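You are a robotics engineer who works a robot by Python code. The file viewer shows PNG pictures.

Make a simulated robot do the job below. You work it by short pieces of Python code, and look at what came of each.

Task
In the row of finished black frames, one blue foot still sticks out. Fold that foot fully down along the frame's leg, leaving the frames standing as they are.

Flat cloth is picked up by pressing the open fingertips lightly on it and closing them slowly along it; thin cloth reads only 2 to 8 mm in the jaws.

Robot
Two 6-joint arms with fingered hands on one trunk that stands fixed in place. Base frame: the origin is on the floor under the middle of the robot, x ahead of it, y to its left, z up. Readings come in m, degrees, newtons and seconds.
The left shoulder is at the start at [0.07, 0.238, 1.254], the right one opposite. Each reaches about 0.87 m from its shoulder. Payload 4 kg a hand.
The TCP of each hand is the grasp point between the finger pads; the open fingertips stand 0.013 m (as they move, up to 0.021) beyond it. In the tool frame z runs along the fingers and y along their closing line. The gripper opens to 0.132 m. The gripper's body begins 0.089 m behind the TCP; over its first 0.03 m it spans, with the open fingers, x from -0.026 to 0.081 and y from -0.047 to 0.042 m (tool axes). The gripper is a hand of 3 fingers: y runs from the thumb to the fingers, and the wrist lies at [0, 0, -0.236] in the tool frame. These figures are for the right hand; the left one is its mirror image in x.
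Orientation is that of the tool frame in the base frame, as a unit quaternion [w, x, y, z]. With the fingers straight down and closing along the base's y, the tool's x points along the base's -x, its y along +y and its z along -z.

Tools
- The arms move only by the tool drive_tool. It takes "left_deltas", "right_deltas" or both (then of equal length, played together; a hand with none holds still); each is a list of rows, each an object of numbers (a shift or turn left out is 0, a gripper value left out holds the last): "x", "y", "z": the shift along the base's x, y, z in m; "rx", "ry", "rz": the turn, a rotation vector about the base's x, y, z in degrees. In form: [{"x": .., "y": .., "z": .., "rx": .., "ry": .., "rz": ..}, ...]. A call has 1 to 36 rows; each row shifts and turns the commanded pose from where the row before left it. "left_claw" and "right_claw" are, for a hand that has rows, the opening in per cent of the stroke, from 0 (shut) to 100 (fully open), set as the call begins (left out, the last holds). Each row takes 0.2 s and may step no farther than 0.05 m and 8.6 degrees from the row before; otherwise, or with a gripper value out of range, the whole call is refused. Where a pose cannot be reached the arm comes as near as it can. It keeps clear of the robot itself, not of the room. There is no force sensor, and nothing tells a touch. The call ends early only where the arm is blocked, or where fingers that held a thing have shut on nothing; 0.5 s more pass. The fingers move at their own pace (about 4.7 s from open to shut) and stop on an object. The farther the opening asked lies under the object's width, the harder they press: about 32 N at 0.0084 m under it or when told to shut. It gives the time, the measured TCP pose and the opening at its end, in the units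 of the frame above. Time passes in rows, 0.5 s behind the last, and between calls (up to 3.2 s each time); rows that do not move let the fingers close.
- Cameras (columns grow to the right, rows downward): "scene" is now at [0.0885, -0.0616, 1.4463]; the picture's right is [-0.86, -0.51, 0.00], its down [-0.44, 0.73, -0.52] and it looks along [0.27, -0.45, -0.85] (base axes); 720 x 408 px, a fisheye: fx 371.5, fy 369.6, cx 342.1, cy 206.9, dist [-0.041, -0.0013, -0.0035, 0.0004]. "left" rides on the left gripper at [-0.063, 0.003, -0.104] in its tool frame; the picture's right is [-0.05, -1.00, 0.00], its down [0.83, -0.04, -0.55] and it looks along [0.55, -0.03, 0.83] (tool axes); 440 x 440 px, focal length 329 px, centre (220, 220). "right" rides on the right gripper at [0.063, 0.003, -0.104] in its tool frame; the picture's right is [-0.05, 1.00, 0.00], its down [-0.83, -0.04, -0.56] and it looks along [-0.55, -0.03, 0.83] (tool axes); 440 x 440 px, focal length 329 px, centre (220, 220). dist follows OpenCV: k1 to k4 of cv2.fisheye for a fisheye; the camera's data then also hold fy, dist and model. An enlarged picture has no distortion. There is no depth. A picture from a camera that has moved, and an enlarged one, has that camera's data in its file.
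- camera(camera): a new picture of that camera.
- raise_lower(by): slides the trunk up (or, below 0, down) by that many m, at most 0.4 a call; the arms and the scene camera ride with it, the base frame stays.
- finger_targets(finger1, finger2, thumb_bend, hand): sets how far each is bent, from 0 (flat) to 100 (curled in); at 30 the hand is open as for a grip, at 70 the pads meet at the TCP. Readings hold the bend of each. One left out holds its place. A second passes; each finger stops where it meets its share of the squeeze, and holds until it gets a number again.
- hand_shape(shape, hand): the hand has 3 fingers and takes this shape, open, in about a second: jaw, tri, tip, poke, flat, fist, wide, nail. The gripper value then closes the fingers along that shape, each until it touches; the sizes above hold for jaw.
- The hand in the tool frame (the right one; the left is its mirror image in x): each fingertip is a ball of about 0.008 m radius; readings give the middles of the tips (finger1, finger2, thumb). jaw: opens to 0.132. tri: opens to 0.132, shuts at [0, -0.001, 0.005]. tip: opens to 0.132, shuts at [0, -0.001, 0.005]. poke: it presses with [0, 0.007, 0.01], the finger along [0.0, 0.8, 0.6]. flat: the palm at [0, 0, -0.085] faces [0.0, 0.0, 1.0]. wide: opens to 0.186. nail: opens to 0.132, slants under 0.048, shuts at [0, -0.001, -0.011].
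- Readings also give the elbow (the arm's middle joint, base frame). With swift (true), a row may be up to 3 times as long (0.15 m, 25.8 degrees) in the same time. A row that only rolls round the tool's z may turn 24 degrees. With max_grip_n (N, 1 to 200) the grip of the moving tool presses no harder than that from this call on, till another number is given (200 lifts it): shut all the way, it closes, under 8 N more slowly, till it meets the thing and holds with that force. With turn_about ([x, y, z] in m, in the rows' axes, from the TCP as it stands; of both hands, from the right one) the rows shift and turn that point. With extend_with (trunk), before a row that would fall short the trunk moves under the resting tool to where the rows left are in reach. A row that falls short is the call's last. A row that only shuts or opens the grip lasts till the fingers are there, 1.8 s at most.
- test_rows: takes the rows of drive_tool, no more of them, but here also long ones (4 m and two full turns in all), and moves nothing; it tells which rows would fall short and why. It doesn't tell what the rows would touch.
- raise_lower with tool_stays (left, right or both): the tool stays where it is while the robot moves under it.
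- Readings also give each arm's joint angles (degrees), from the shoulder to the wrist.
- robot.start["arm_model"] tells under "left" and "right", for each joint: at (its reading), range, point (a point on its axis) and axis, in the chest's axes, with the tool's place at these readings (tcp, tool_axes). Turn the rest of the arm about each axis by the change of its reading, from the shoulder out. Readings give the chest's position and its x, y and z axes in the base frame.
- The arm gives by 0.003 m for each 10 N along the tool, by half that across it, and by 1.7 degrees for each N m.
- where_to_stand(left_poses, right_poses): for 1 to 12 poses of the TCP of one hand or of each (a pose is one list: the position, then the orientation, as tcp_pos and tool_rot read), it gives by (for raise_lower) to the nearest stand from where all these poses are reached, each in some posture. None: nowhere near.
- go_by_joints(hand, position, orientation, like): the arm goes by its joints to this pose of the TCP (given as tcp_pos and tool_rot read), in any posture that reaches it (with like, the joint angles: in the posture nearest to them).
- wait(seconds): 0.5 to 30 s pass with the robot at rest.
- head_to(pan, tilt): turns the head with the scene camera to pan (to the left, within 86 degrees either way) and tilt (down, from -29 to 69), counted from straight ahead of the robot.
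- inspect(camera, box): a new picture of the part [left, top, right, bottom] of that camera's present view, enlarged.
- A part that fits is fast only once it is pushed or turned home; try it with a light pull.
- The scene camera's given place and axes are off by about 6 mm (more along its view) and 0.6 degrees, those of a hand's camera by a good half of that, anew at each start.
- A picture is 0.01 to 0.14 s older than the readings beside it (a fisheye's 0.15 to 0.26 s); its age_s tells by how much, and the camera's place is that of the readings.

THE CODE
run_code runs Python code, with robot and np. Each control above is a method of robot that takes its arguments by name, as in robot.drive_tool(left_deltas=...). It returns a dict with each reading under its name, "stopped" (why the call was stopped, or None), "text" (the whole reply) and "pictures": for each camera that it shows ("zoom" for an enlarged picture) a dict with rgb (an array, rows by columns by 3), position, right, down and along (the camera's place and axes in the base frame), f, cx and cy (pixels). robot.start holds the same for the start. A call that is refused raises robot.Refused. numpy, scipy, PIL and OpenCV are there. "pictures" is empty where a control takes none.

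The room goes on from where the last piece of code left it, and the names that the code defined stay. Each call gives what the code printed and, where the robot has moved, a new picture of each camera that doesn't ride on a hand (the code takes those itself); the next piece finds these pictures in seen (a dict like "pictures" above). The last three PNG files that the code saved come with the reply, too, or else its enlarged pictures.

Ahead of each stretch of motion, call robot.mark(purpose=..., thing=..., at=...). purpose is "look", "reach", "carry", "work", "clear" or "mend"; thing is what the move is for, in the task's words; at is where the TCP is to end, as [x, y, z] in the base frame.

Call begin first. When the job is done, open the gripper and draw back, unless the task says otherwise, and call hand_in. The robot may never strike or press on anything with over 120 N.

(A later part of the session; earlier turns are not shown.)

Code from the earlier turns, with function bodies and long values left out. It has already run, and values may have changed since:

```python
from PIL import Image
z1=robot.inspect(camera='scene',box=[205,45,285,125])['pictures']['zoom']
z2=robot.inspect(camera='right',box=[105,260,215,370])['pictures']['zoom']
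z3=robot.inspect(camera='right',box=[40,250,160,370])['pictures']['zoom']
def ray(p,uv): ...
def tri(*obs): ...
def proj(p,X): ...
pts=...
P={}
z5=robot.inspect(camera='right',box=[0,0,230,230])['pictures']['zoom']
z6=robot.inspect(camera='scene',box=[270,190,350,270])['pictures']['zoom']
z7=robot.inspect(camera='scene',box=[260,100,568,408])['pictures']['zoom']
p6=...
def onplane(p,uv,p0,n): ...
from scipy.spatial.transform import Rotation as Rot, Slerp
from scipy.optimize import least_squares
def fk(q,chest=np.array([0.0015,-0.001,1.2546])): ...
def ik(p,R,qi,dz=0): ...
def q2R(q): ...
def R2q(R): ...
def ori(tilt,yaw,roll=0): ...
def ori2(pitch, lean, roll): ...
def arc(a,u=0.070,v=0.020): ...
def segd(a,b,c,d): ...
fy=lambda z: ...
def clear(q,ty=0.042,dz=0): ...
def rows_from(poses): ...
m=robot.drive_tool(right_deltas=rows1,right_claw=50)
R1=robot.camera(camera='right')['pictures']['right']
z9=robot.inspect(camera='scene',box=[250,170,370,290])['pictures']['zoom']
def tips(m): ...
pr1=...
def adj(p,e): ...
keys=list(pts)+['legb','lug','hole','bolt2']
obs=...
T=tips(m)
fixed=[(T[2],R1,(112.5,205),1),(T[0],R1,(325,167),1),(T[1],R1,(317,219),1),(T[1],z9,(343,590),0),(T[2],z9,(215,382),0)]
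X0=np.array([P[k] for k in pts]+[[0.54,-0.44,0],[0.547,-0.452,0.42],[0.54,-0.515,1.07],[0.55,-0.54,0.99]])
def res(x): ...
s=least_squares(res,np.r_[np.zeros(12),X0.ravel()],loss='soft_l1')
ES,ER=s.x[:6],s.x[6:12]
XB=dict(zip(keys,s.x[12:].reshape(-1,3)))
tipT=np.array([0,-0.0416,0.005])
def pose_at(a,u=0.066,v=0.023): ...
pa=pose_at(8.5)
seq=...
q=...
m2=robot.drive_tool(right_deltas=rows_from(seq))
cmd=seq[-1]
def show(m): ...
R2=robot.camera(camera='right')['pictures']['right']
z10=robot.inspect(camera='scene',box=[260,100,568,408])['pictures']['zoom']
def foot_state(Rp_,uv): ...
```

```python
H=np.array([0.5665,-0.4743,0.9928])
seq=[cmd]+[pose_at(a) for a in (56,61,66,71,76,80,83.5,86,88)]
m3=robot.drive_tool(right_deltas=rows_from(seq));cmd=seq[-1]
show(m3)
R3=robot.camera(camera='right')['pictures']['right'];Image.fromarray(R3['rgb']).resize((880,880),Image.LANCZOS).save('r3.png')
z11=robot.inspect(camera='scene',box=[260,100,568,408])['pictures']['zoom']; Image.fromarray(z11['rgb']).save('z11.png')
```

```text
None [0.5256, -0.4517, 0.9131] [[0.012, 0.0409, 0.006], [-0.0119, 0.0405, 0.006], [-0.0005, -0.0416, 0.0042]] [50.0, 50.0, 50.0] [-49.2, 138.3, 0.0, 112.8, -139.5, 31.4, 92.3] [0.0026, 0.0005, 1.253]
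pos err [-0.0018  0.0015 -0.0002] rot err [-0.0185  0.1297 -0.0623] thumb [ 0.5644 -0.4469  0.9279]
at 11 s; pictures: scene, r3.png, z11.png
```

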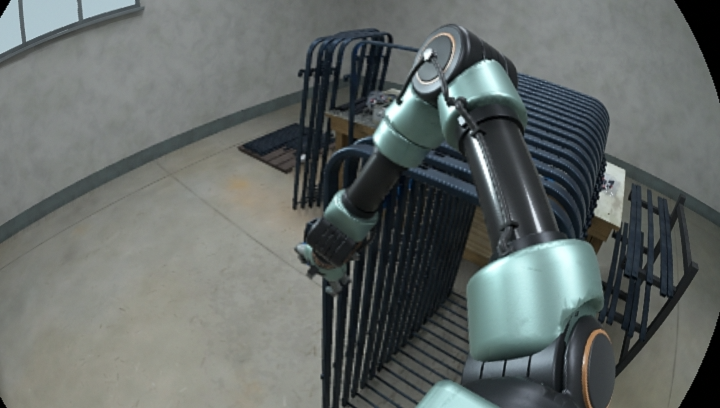

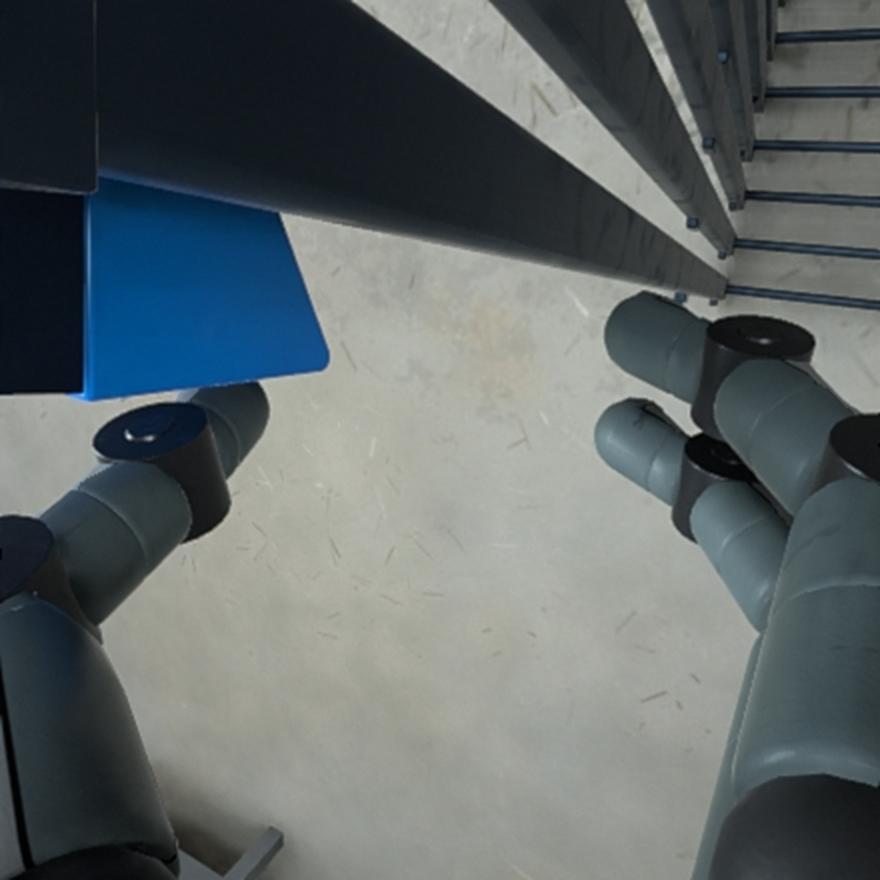

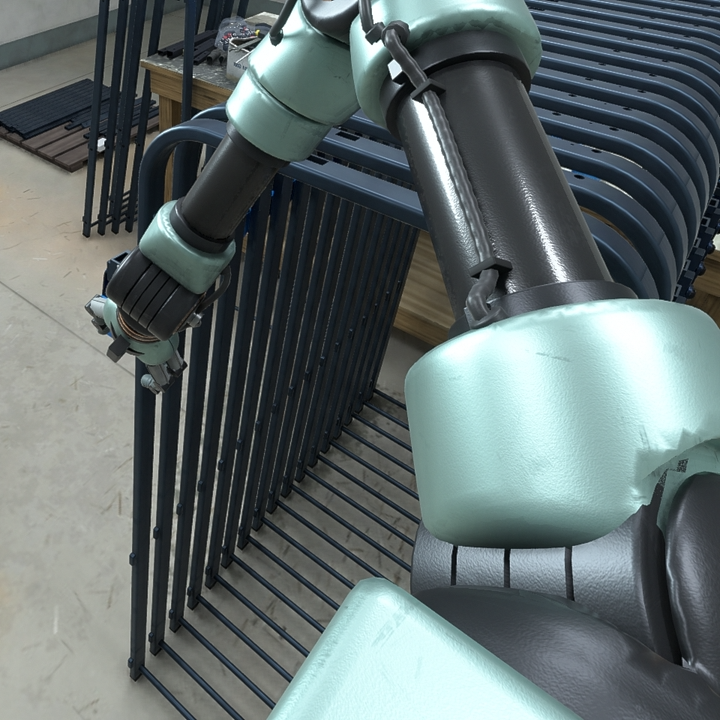

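```python
foot_state(R3,{'top_h_near':(89,398),'tip_near':(327,367)})
def rotp(k,a,Hh=np.array([0,-0.4743,0.993])):
    return Hh+Rot.from_euler('x',-(a-8.5),degrees=True).apply(XB[k]-Hh)
for a in (82,84,86,88,90): print(a,[ (proj(adj(R3,ER),rotp(k,a))*2).round(0) for k in ('top_h_near','tip_near')])
# leg direction from its edge in this picture
c=adj(R3,ER)
def ang(c,u1,u2,x):
    a=onplane(c,u1,[x,0,0],[1,0,0]);b=onplane(c,u2,[x,0,0],[1,0,0]);d=b-a;return np.degrees(np.arctan2(-d[2],d[1])),a,b
print('leg front',ang(c,(140,105.5),(310,139.5),0.555));print('leg back',ang(c,(176,0),(310,101),0.535))
print('foot face',ang(c,(46,200),(158,186),0.553))
print('foot cuff',ang(c,(43.5,195),(44,100),0.553))
# second frame's foot in the first hand picture: cuff edge
print('foot2 cuff',ang(adj(z3,ER),(178,163),(226,163.5),0.553), 'foot3 cuff',ang(adj(z3,ER),(25,165),(72,168),0.553))
print('foot2 slant',ang(adj(z3,ER),(213,96),(274,72),0.553),'foot3 slant',ang(adj(z3,ER),(68,103),(129,80),0.553))
print('foot1 slant',ang(c,(139.5,106),(164,176),0.553))
print('foot2 cuff scene',ang(adj(z6,ES),(584,337),(554,357),0.553))
zc=robot.inspect(camera='right',box=[20,70,190,240])['pictures']['zoom']; Image.fromarray(zc['rgb']).resize((880,880),Image.LANCZOS).save('zc.png')
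```

```text
top_h_near [ 0.553  -0.4594  0.9654]
tip_near [ 0.5536 -0.4559  0.9106]
angle 86.0364611307748 hinge [-0.4754  0.9925] scale 0.9994966597039961 res 1.381047349305678e-05
82 [array([ 73., 418.]), array([317., 398.])]
84 [array([ 76., 410.]), array([320., 384.])]
86 [array([ 79., 403.]), array([323., 370.])]
88 [array([ 82., 396.]), array([325., 356.])]
90 [array([ 85., 388.]), array([327., 342.])]
leg front (np.float64(86.39472910575317), array([ 0.555 , -0.486 ,  0.9243]), array([ 0.555 , -0.4676,  0.6316]))
leg back (np.float64(85.80673446164829), array([ 0.535 , -0.5151,  0.9332]), array([ 0.535 , -0.5016,  0.7491]))
foot face (np.float64(86.04795458250173), array([ 0.553 , -0.4591,  0.965 ]), array([ 0.553 , -0.4556,  0.9151]))
foot cuff (np.float64(174.83823509017617), array([ 0.553 , -0.4606,  0.9657]), array([ 0.553 , -0.485 ,  0.9635]))
foot2 cuff (np.float64(-3.3151609714631367), array([ 0.553 , -0.5494,  0.9669]), array([ 0.553 , -0.5303,  0.968 ])) foot3 cuff (np.float64(-7.068625760150799), array([ 0.553 , -0.6103,  0.9653]), array([ 0.553 , -0.5908,  0.9677]))
foot2 slant (np.float64(31.587789269879472), array([ 0.553 , -0.5472,  0.9298]), array([ 0.553 , -0.5254,  0.9164])) foot3 slant (np.float64(31.583824140532816), array([ 0.553 , -0.6074,  0.931 ]), array([ 0.553 , -0.5866,  0.9182]))
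foot1 slant (np.float64(30.61202804731086), array([ 0.553 , -0.4858,  0.9269]), array([ 0.553 , -0.4593,  0.9112]))
foot2 cuff scene (np.float64(-1.1319500739038928), array([ 0.553 , -0.5502,  0.9672]), array([ 0.553 , -0.5365,  0.9675]))
at 11 s; pictures: zc.png
```

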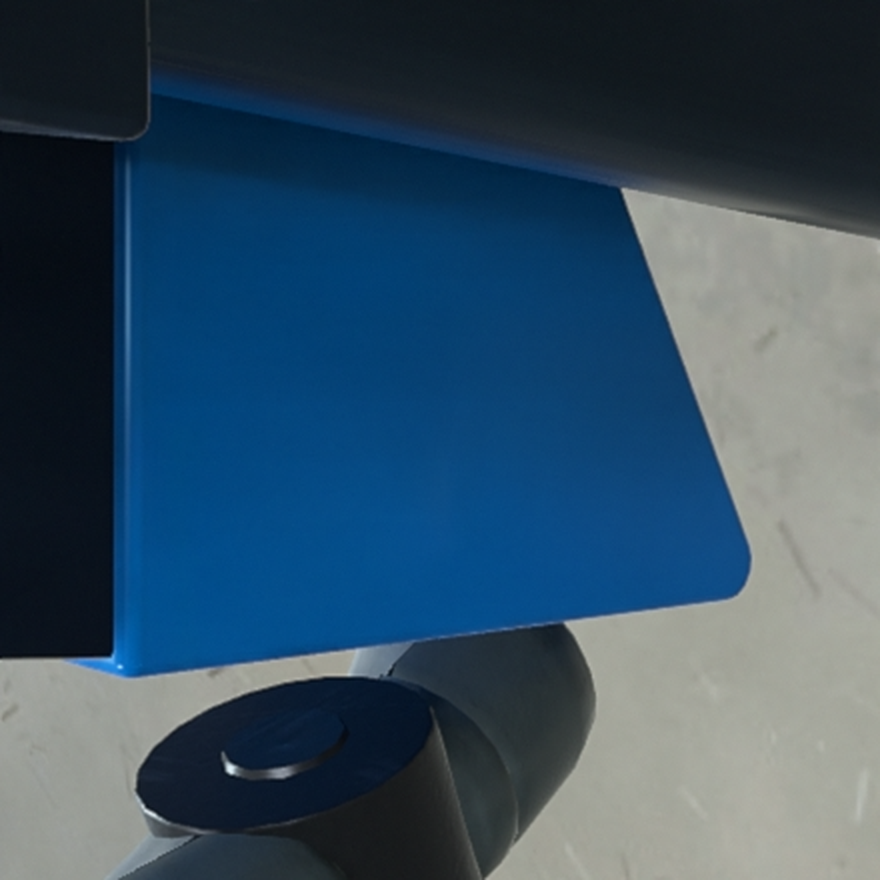

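```python
seq=[cmd]+[pose_at(a) for a in (89,89.8)]
m4=robot.drive_tool(right_deltas=rows_from(seq));cmd=seq[-1]
show(m4)
R4=robot.camera(camera='right')['pictures']['right'];Image.fromarray(R4['rgb']).resize((880,880),Image.LANCZOS).save('r4.png')
zd=robot.inspect(camera='right',box=[20,70,190,240])['pictures']['zoom']; Image.fromarray(zd['rgb']).resize((880,880),Image.LANCZOS).save('zd.png')
def slant(z,rows=range(110,250,4)):
    im=z['rgb'].astype(float);b=im[...,2]-im[...,0];Q=[]
    for v in rows:
        u=np.where(b[v]>60)[0].max();u=u+(b[v,u]-60)/(b[v,u]-b[v,u+1]);Q.append(onplane(adj(z,ER),(u,v),[0.553,0,0],[1,0,0]))
    Q=np.array(Q);k=np.polyfit(Q[:,1],Q[:,2],1);return np.degrees(np.arctan(-k[0])),np.polyval(k,-0.47)
print(slant(zc),slant(zd))
```

```text
None [0.527, -0.4542, 0.9113] [[0.012, 0.0409, 0.006], [-0.0119, 0.0405, 0.006], [-0.0005, -0.0416, 0.0042]] [50.0, 50.0, 50.0] [-49.3, 138.0, 0.0, 112.5, -139.7, 31.3, 92.1] [0.0026, 0.0005, 1.253]
pos err [-0.0004  0.0011 -0.0012] rot err [ 0.0566  0.2101 -0.0554] thumb [ 0.5658 -0.4494  0.9261]
(np.float64(31.686920489805324), np.float64(0.9175173032334463)) (np.float64(33.06194347299635), np.float64(0.9167894444868235))
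at 11 s; pictures: scene, r4.png, zd.png
```

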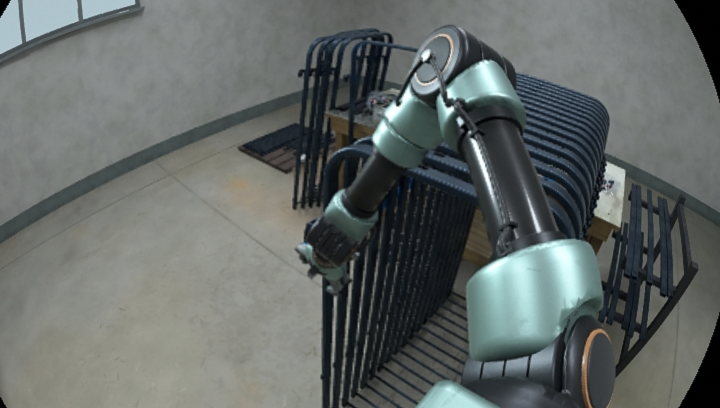

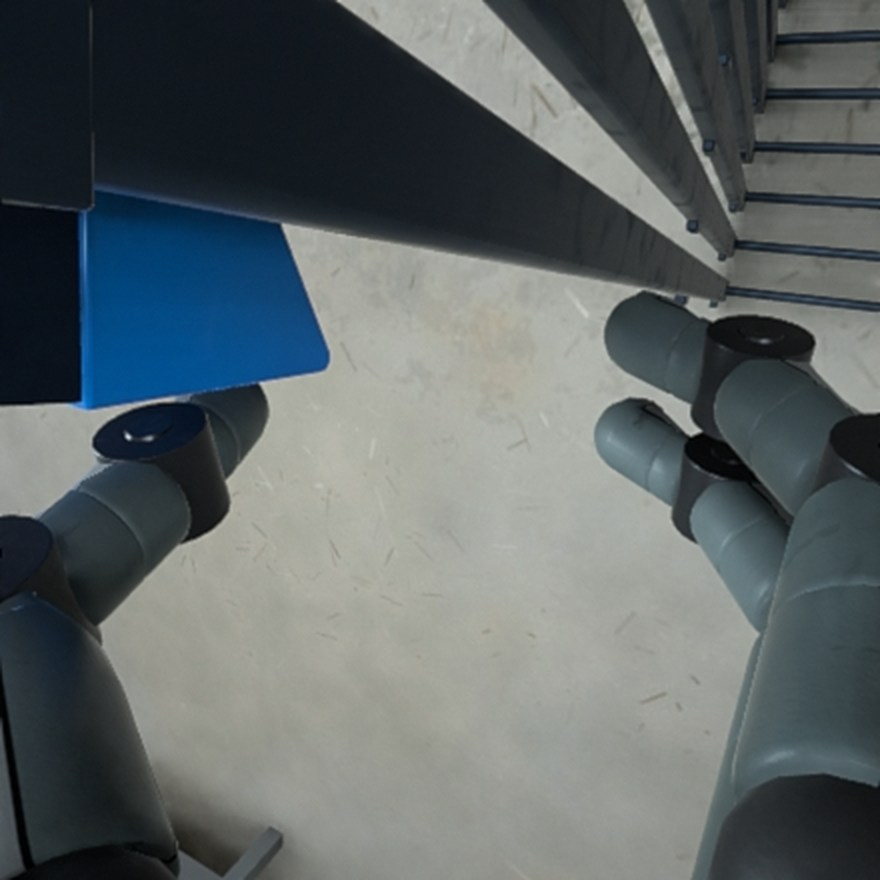

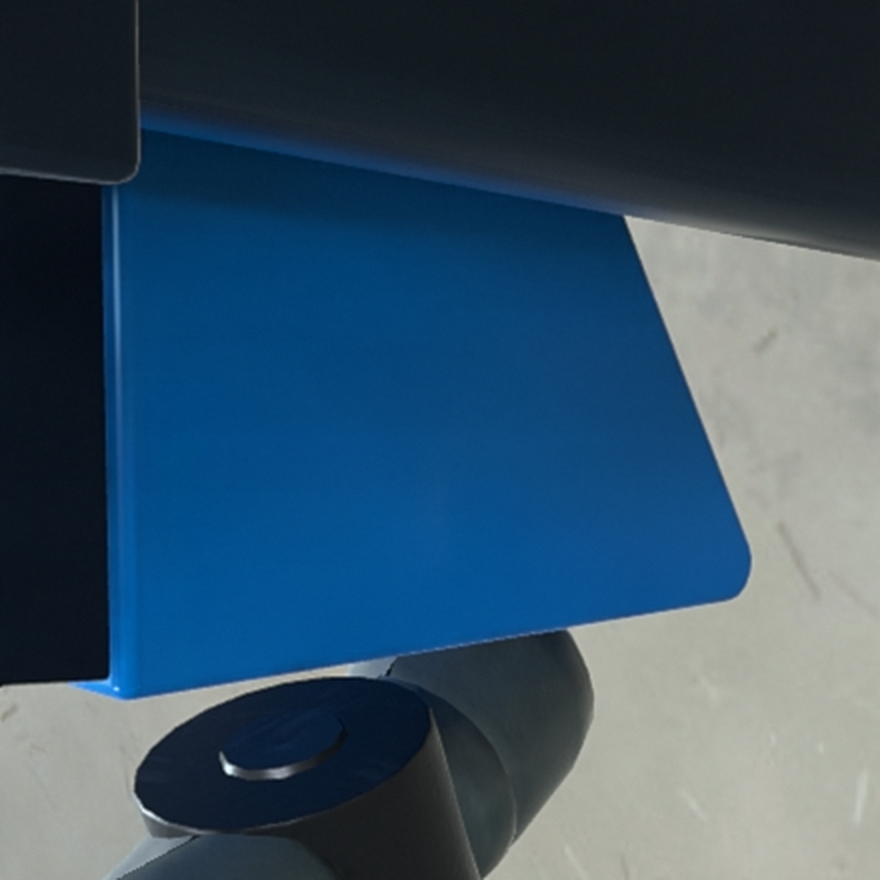

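```python
from PIL import ImageDraw
foot_state(R4,{'top_h_near':(87,408),'tip_near':(327,367)})
off=XB['bolt2']-XB['bolt'];print(off)
a1=onplane(adj(z6,ES),(531,124),XB['hole'],[1,0,0]);a2=onplane(adj(z6,ES),(670,35),XB['hole'],[1,0,0]);print(a2-a1)
b1=onplane(adj(z6,ES),(474,305),XB['ring_nl'],[1,0,0]);b2=onplane(adj(z6,ES),(612,208),XB['ring_nl'],[1,0,0]);print(b2-b1)
off=(a2-a1+b2-b1)/2
for a in (84,86,88,90,93,96):
    print(a,[proj(adj(z6,ES),rotp(k,a)+off).round(0) for k in ('top_h_far','tip_far','bot_h','bot_c')],[proj(adj(z3,ER),rotp(k,a)+off).round(0) for k in ('bot_c','tip_near','bot_h')])
im=Image.fromarray(z6['rgb']).crop((420,300,640,520)).resize((880,880),Image.LANCZOS);d=ImageDraw.Draw(im)
for a,col in ((87.5,'red'),(93,'yellow')):
    L=[tuple((proj(adj(z6,ES),rotp(k,a)+off)-[420,300])*4) for k in ('top_h_far','tip_far','tip_near','bot_c','bot_h','top_h_near','top_h_far')];d.line(L,fill=col)
im.save('cmp.png')
im=Image.fromarray(z3['rgb']).crop((130,20,330,220)).resize((800,800),Image.LANCZOS);d=ImageDraw.Draw(im)
for a,col in ((87.5,'red'),(93,'yellow')):
    L=[tuple((proj(adj(z3,ER),rotp(k,a)+off)-[130,20])*4) for k in ('tip_near','bot_c','bot_h','top_h_near','tip_near')];d.line(L,fill=col)
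im.save('cmp2.png')
```

```text
top_h_near [ 0.553  -0.4607  0.9659]
tip_near [ 0.5536 -0.4586  0.9112]
angle 87.4645111453031 hinge [-0.4751  0.9934] scale 0.9944651559606932 res 0.00015205686524908182
[-0.0014 -0.0592  0.0054]
[ 0.     -0.0588  0.0016]
[ 0.     -0.0587  0.0024]
84 [array([449., 348.]), array([441., 491.]), array([587., 341.]), array([591., 411.])] [array([194., 106.]), array([308.,  69.]), array([174., 158.])]
86 [array([451., 348.]), array([447., 489.]), array([590., 338.]), array([595., 406.])] [array([188., 108.]), array([302.,  68.]), array([170., 160.])]
88 [array([453., 348.]), array([453., 486.]), array([592., 335.]), array([599., 401.])] [array([183., 109.]), array([296.,  67.]), array([167., 161.])]
90 [array([456., 348.]), array([460., 482.]), array([594., 331.]), array([603., 395.])] [array([177., 111.]), array([289.,  67.]), array([164., 163.])]
93 [array([459., 348.]), array([469., 477.]), array([597., 326.]), array([610., 387.])] [array([169., 114.]), array([280.,  66.]), array([159., 165.])]
96 [array([462., 347.]), array([479., 472.]), array([600., 321.]), array([616., 379.])] [array([160., 117.]), array([270.,  66.]), array([155., 168.])]
at 11 s; pictures: cmp.png, cmp2.png
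```

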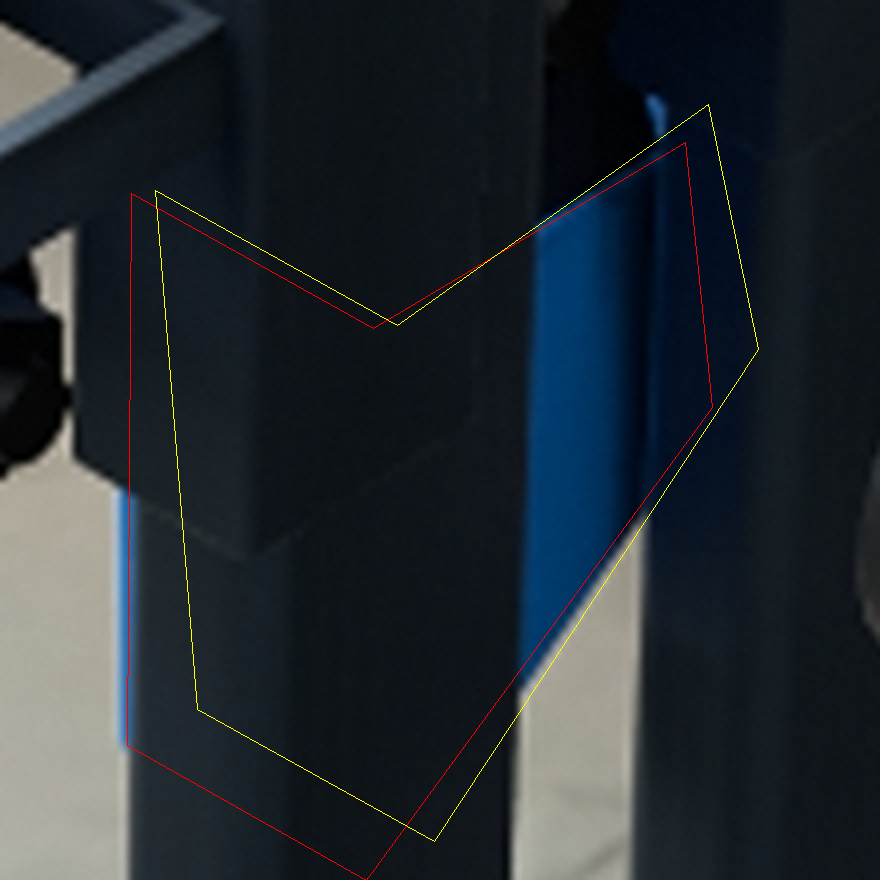

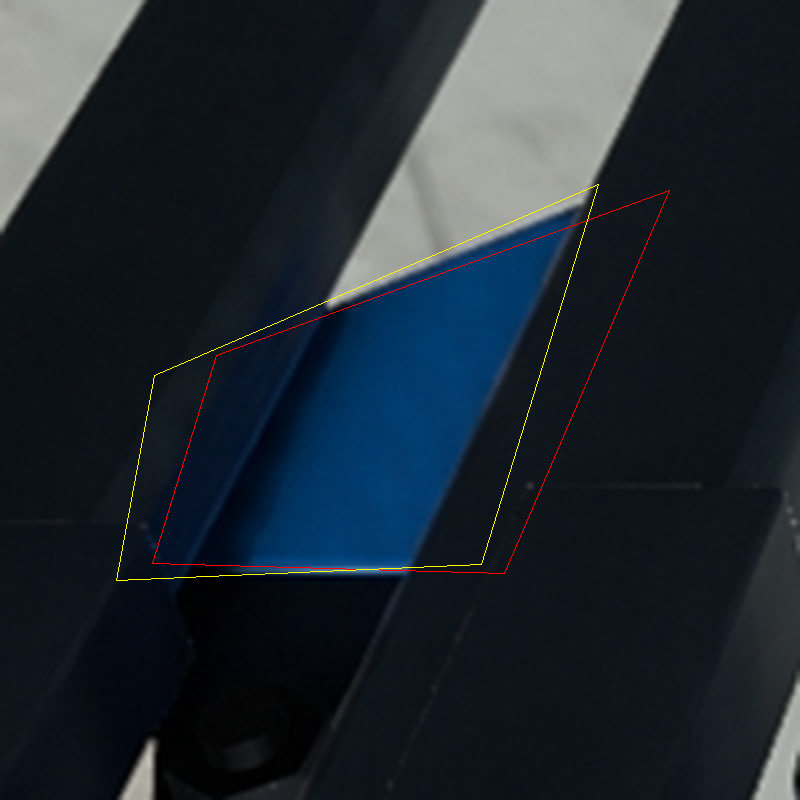

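```python
def handcam(p,R):
    return dict(position=p+R@[0.063,0.003,-0.104],right=R@[-0.05,1,0],down=R@[-0.83,-0.04,-0.56],along=R@[-0.55,-0.03,0.83],f=329,cx=220,cy=220)
wA=cmd[0]-0.236*cmd[1][:,2];wB=np.array([0.355,-0.358,1.27])
N=11
vel=np.minimum(1,np.minimum(np.arange(N)+0.7,N-np.arange(N)-0.3)/2.5);ss=np.r_[0,np.cumsum(vel)/vel.sum()]
seq=[cmd];q=np.array(m4['right_joint angles'])
for s in ss[1:]:
    R=ori2(61+13*s,16-14*(1-(1-s)**3),8-48*s)
    w=wA+(wB-wA)*s
    p=w+0.236*R[:,2];seq.append((p,R));q,e,J=ik(p,R,q)
    print(round(s,2),p.round(3),(p+R@[0,-0.042-0.033*s,0.005]).round(3),q.round(0),round(e,4),min(clear(q,0.042+0.033*s).items(),key=lambda t:t[1]),proj(handcam(p,R),rotp('tip_near',87.5)).round(0),proj(handcam(p,R),rotp('top_h_near',87.5)).round(0))
rowsb=rows_from(seq);print(max(np.linalg.norm([r_['rx'],r_['ry'],r_['rz']]) for r_ in rowsb))
print(robot.test_rows(right_deltas=rowsb)['text'])
```

```text
0.03 [ 0.525 -0.449  0.915] [ 0.565 -0.446  0.931] [ -49.  138.    0.  113. -139.   30.   93.] 0.0 ('thumb', np.float64(0.015)) [163. 169.] [ 38. 189.]
0.11 [ 0.518 -0.436  0.923] [ 0.56  -0.434  0.94 ] [ -46.  136.    0.  115. -135.   29.   91.] 0.0 ('thumb', np.float64(0.021)) [158. 133.] [ 37. 148.]
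0.22 [ 0.506 -0.419  0.936] [ 0.553 -0.422  0.954] [ -41.  134.    0.  118. -127.   29.   87.] 0.0 ('thumb', np.float64(0.03)) [143.  91.] [ 29. 103.]
0.33 [ 0.495 -0.405  0.951] [ 0.544 -0.413  0.969] [ -37.  131.    0.  121. -119.   30.   83.] 0.0 ('thumb', np.float64(0.038)) [124.  62.] [18. 75.]
0.44 [ 0.482 -0.394  0.965] [ 0.535 -0.407  0.983] [ -32.  127.    0.  123. -112.   33.   81.] 0.0 ('thumb', np.float64(0.043)) [104.  46.] [ 7. 63.]
0.56 [ 0.47  -0.386  0.981] [ 0.525 -0.405  0.998] [ -27.  124.    0.  125. -106.   37.   79.] 0.0 ('thumb', np.float64(0.049)) [87. 43.] [-0. 63.]
0.67 [ 0.458 -0.379  0.996] [ 0.514 -0.405  1.013] [ -22.  121.    0.  128. -102.   43.   80.] 0.0 ('thumb', np.float64(0.056)) [74. 48.] [-3. 73.]
0.78 [ 0.445 -0.374  1.012] [ 0.502 -0.407  1.027] [-16. 117.   0. 130. -98.  49.  82.] 0.0 ('fore', np.float64(0.065)) [65. 61.] [-1. 88.]
0.89 [ 0.432 -0.37   1.028] [ 0.489 -0.411  1.042] [-11. 114.   0. 131. -95.  55.  84.] 0.0 ('fore', np.float64(0.068)) [61. 77.] [  4. 106.]
0.97 [ 0.424 -0.367  1.039] [ 0.48  -0.413  1.052] [ -8. 112.   0. 132. -93.  60.  87.] 0.0 ('fore', np.float64(0.069)) [61. 89.] [  9. 119.]
1.0 [ 0.42  -0.366  1.043] [ 0.476 -0.415  1.056] [ -6. 111.   0. 133. -93.  61.  88.] 0.0 ('fore', np.float64(0.07)) [61. 94.] [ 12. 124.]
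6.256550162733033
every row is in reach
right fingertips at the last pose, as now bent (base frame): [[0.384, -0.349, 1.025], [0.399, -0.33, 1.029], [0.451, -0.393, 1.048]]
at 11 s; pictures: scene
```

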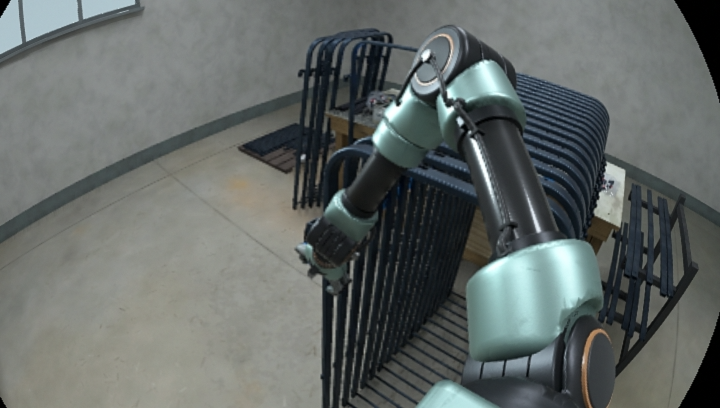

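```python
wB=np.array([0.376,-0.356,1.28]);seq=[cmd];q=np.array(m4['right_joint angles']);ok=True
for s in ss[1:]:
    R=ori2(61+15*s,16-14*(1-(1-s)**3),8-48*s);p=wA+(wB-wA)*s+0.236*R[:,2];seq.append((p,R));q,e,J=ik(p,R,q)
    c_=min(clear(q,0.042+0.033*s).values());ok&=(e<1e-3 and c_>0.012 and q[1]>120);print(q.round(0),c_)
rowsb=rows_from(seq);t=robot.test_rows(right_deltas=rowsb)['text'];print(t)
if ok and 'every row is in reach' in t:
    robot.mark(purpose='clear',thing='blue foot',at=[float(v) for v in seq[-1][0]])
    m5=robot.drive_tool(right_deltas=rowsb,right_claw=100);cmd=seq[-1];show(m5);print(m5['right_opening'])
    R5=robot.camera(camera='right')['pictures']['right'];im=Image.fromarray(R5['rgb']).resize((880,880),Image.LANCZOS);d=ImageDraw.Draw(im)
    d.line([tuple(proj(adj(R5,ER),rotp(k,87.5))*2) for k in ('tip_near','bot_c','bot_h','top_h_near','tip_near','tip_far','top_h_far','top_h_near')],fill='red');im.save('r5.png')
    z12=robot.inspect(camera='scene',box=[260,100,568,408])['pictures']['zoom']; Image.fromarray(z12['rgb']).save('z12.png')
    Image.fromarray((0.5*z12['rgb']+0.5*z7['rgb']).astype('uint8')).save('blend.png')
```

```text
[ -49.  138.    0.  113. -138.   30.   92.] 0.015
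[ -46.  137.    0.  115. -134.   29.   90.] 0.021
[ -41.  135.    0.  117. -125.   28.   86.] 0.03
[ -37.  133.    0.  119. -116.   28.   82.] 0.038
[ -33.  131.    0.  122. -108.   31.   79.] 0.042
[ -28.  129.    0.  123. -101.   34.   77.] 0.048
[-24. 128.   0. 125. -95.  37.  78.] 0.054
[-20. 127.   0. 127. -90.  42.  79.] 0.063
[-15. 126.   0. 128. -85.  46.  82.] 0.074
[-13. 126.   0. 129. -82.  48.  84.] 0.083
[-12. 126.   0. 129. -81.  49.  84.] 0.085
every row is in reach
right fingertips at the last pose, as now bent (base frame): [[0.396, -0.347, 1.034], [0.411, -0.328, 1.037], [0.465, -0.391, 1.055]]
None [0.433, -0.3646, 1.0501] [[0.0117, 0.0738, 0.0049], [-0.0125, 0.074, 0.0058], [0.0003, -0.0748, 0.0034]] [30.0, 30.0, 30.0] [-10.6, 124.6, 0.0, 129.2, -81.6, 50.9, 84.6] [0.0024, 0.0006, 1.2539]
pos err [-0.0001 -0.0004 -0.001 ] rot err [ 0.0375  0.0178 -0.1837] thumb [ 0.4887 -0.4132  1.0622]
0.1317
at 14 s; pictures: scene, r5.png, z12.png, blend.png
```

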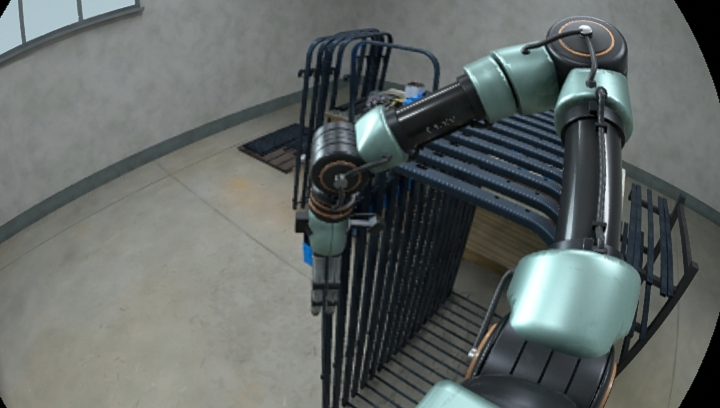

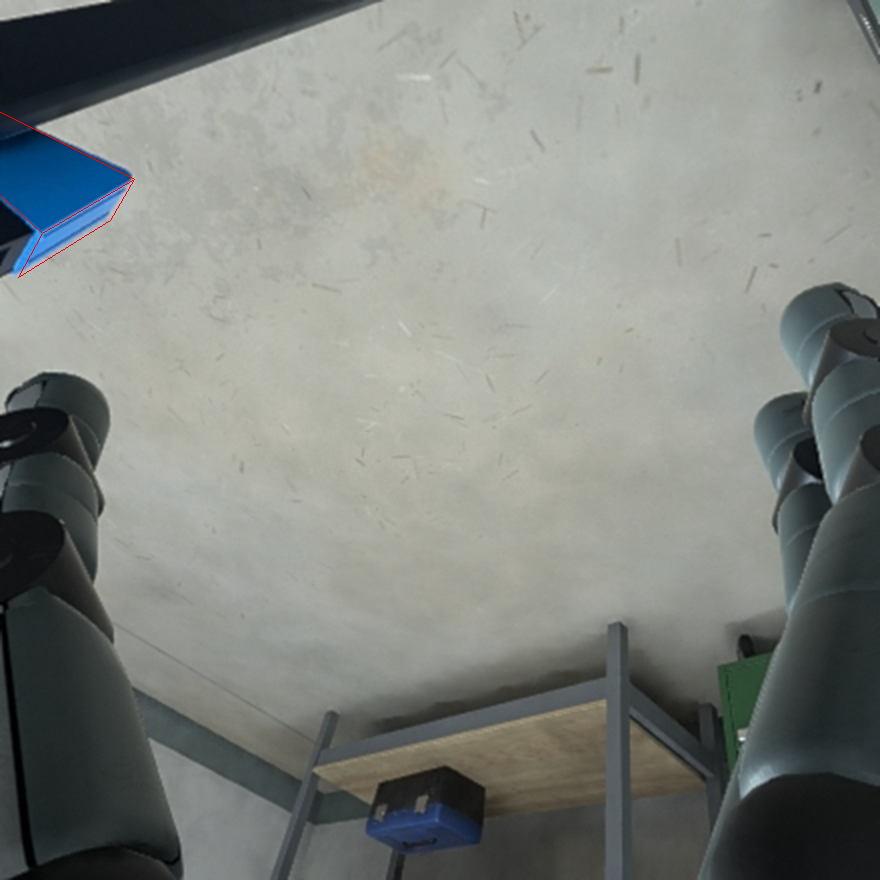

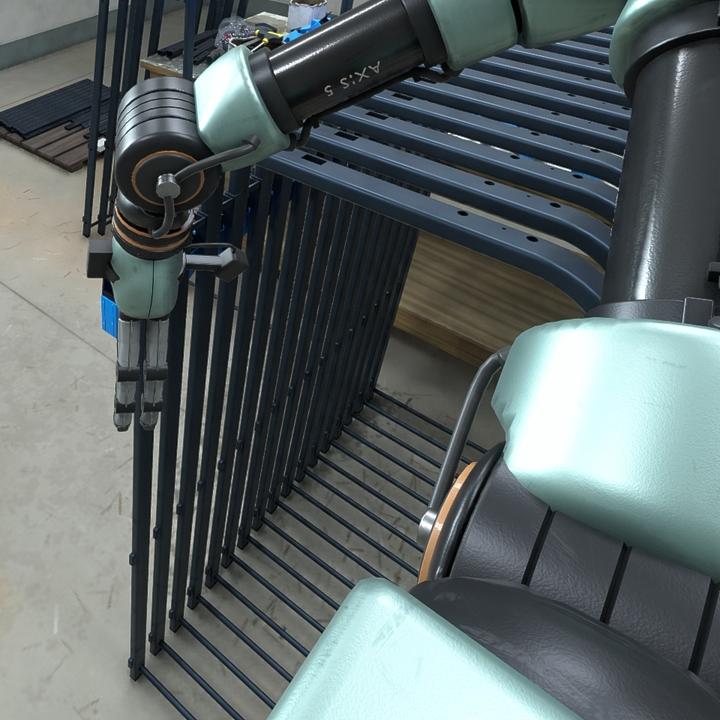

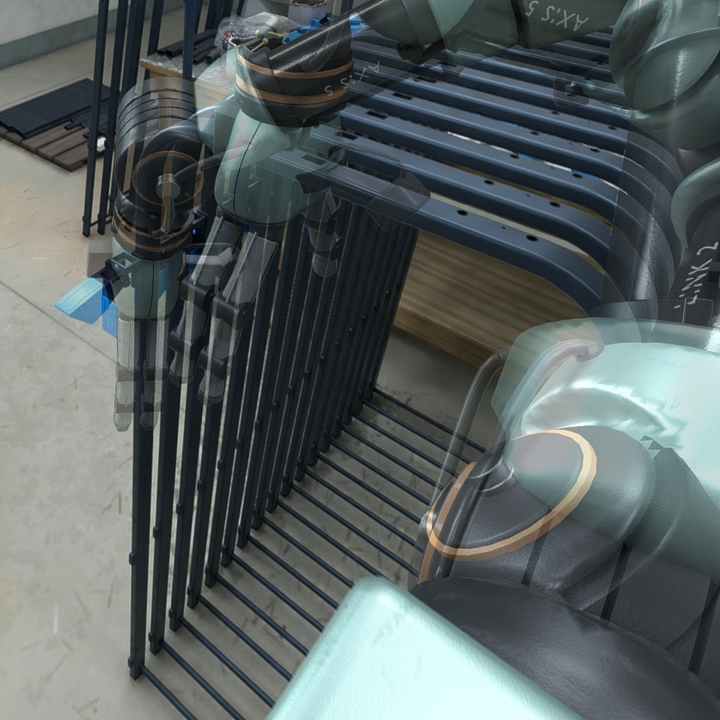

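Request:
hand_in()

```text
Handed in.
```

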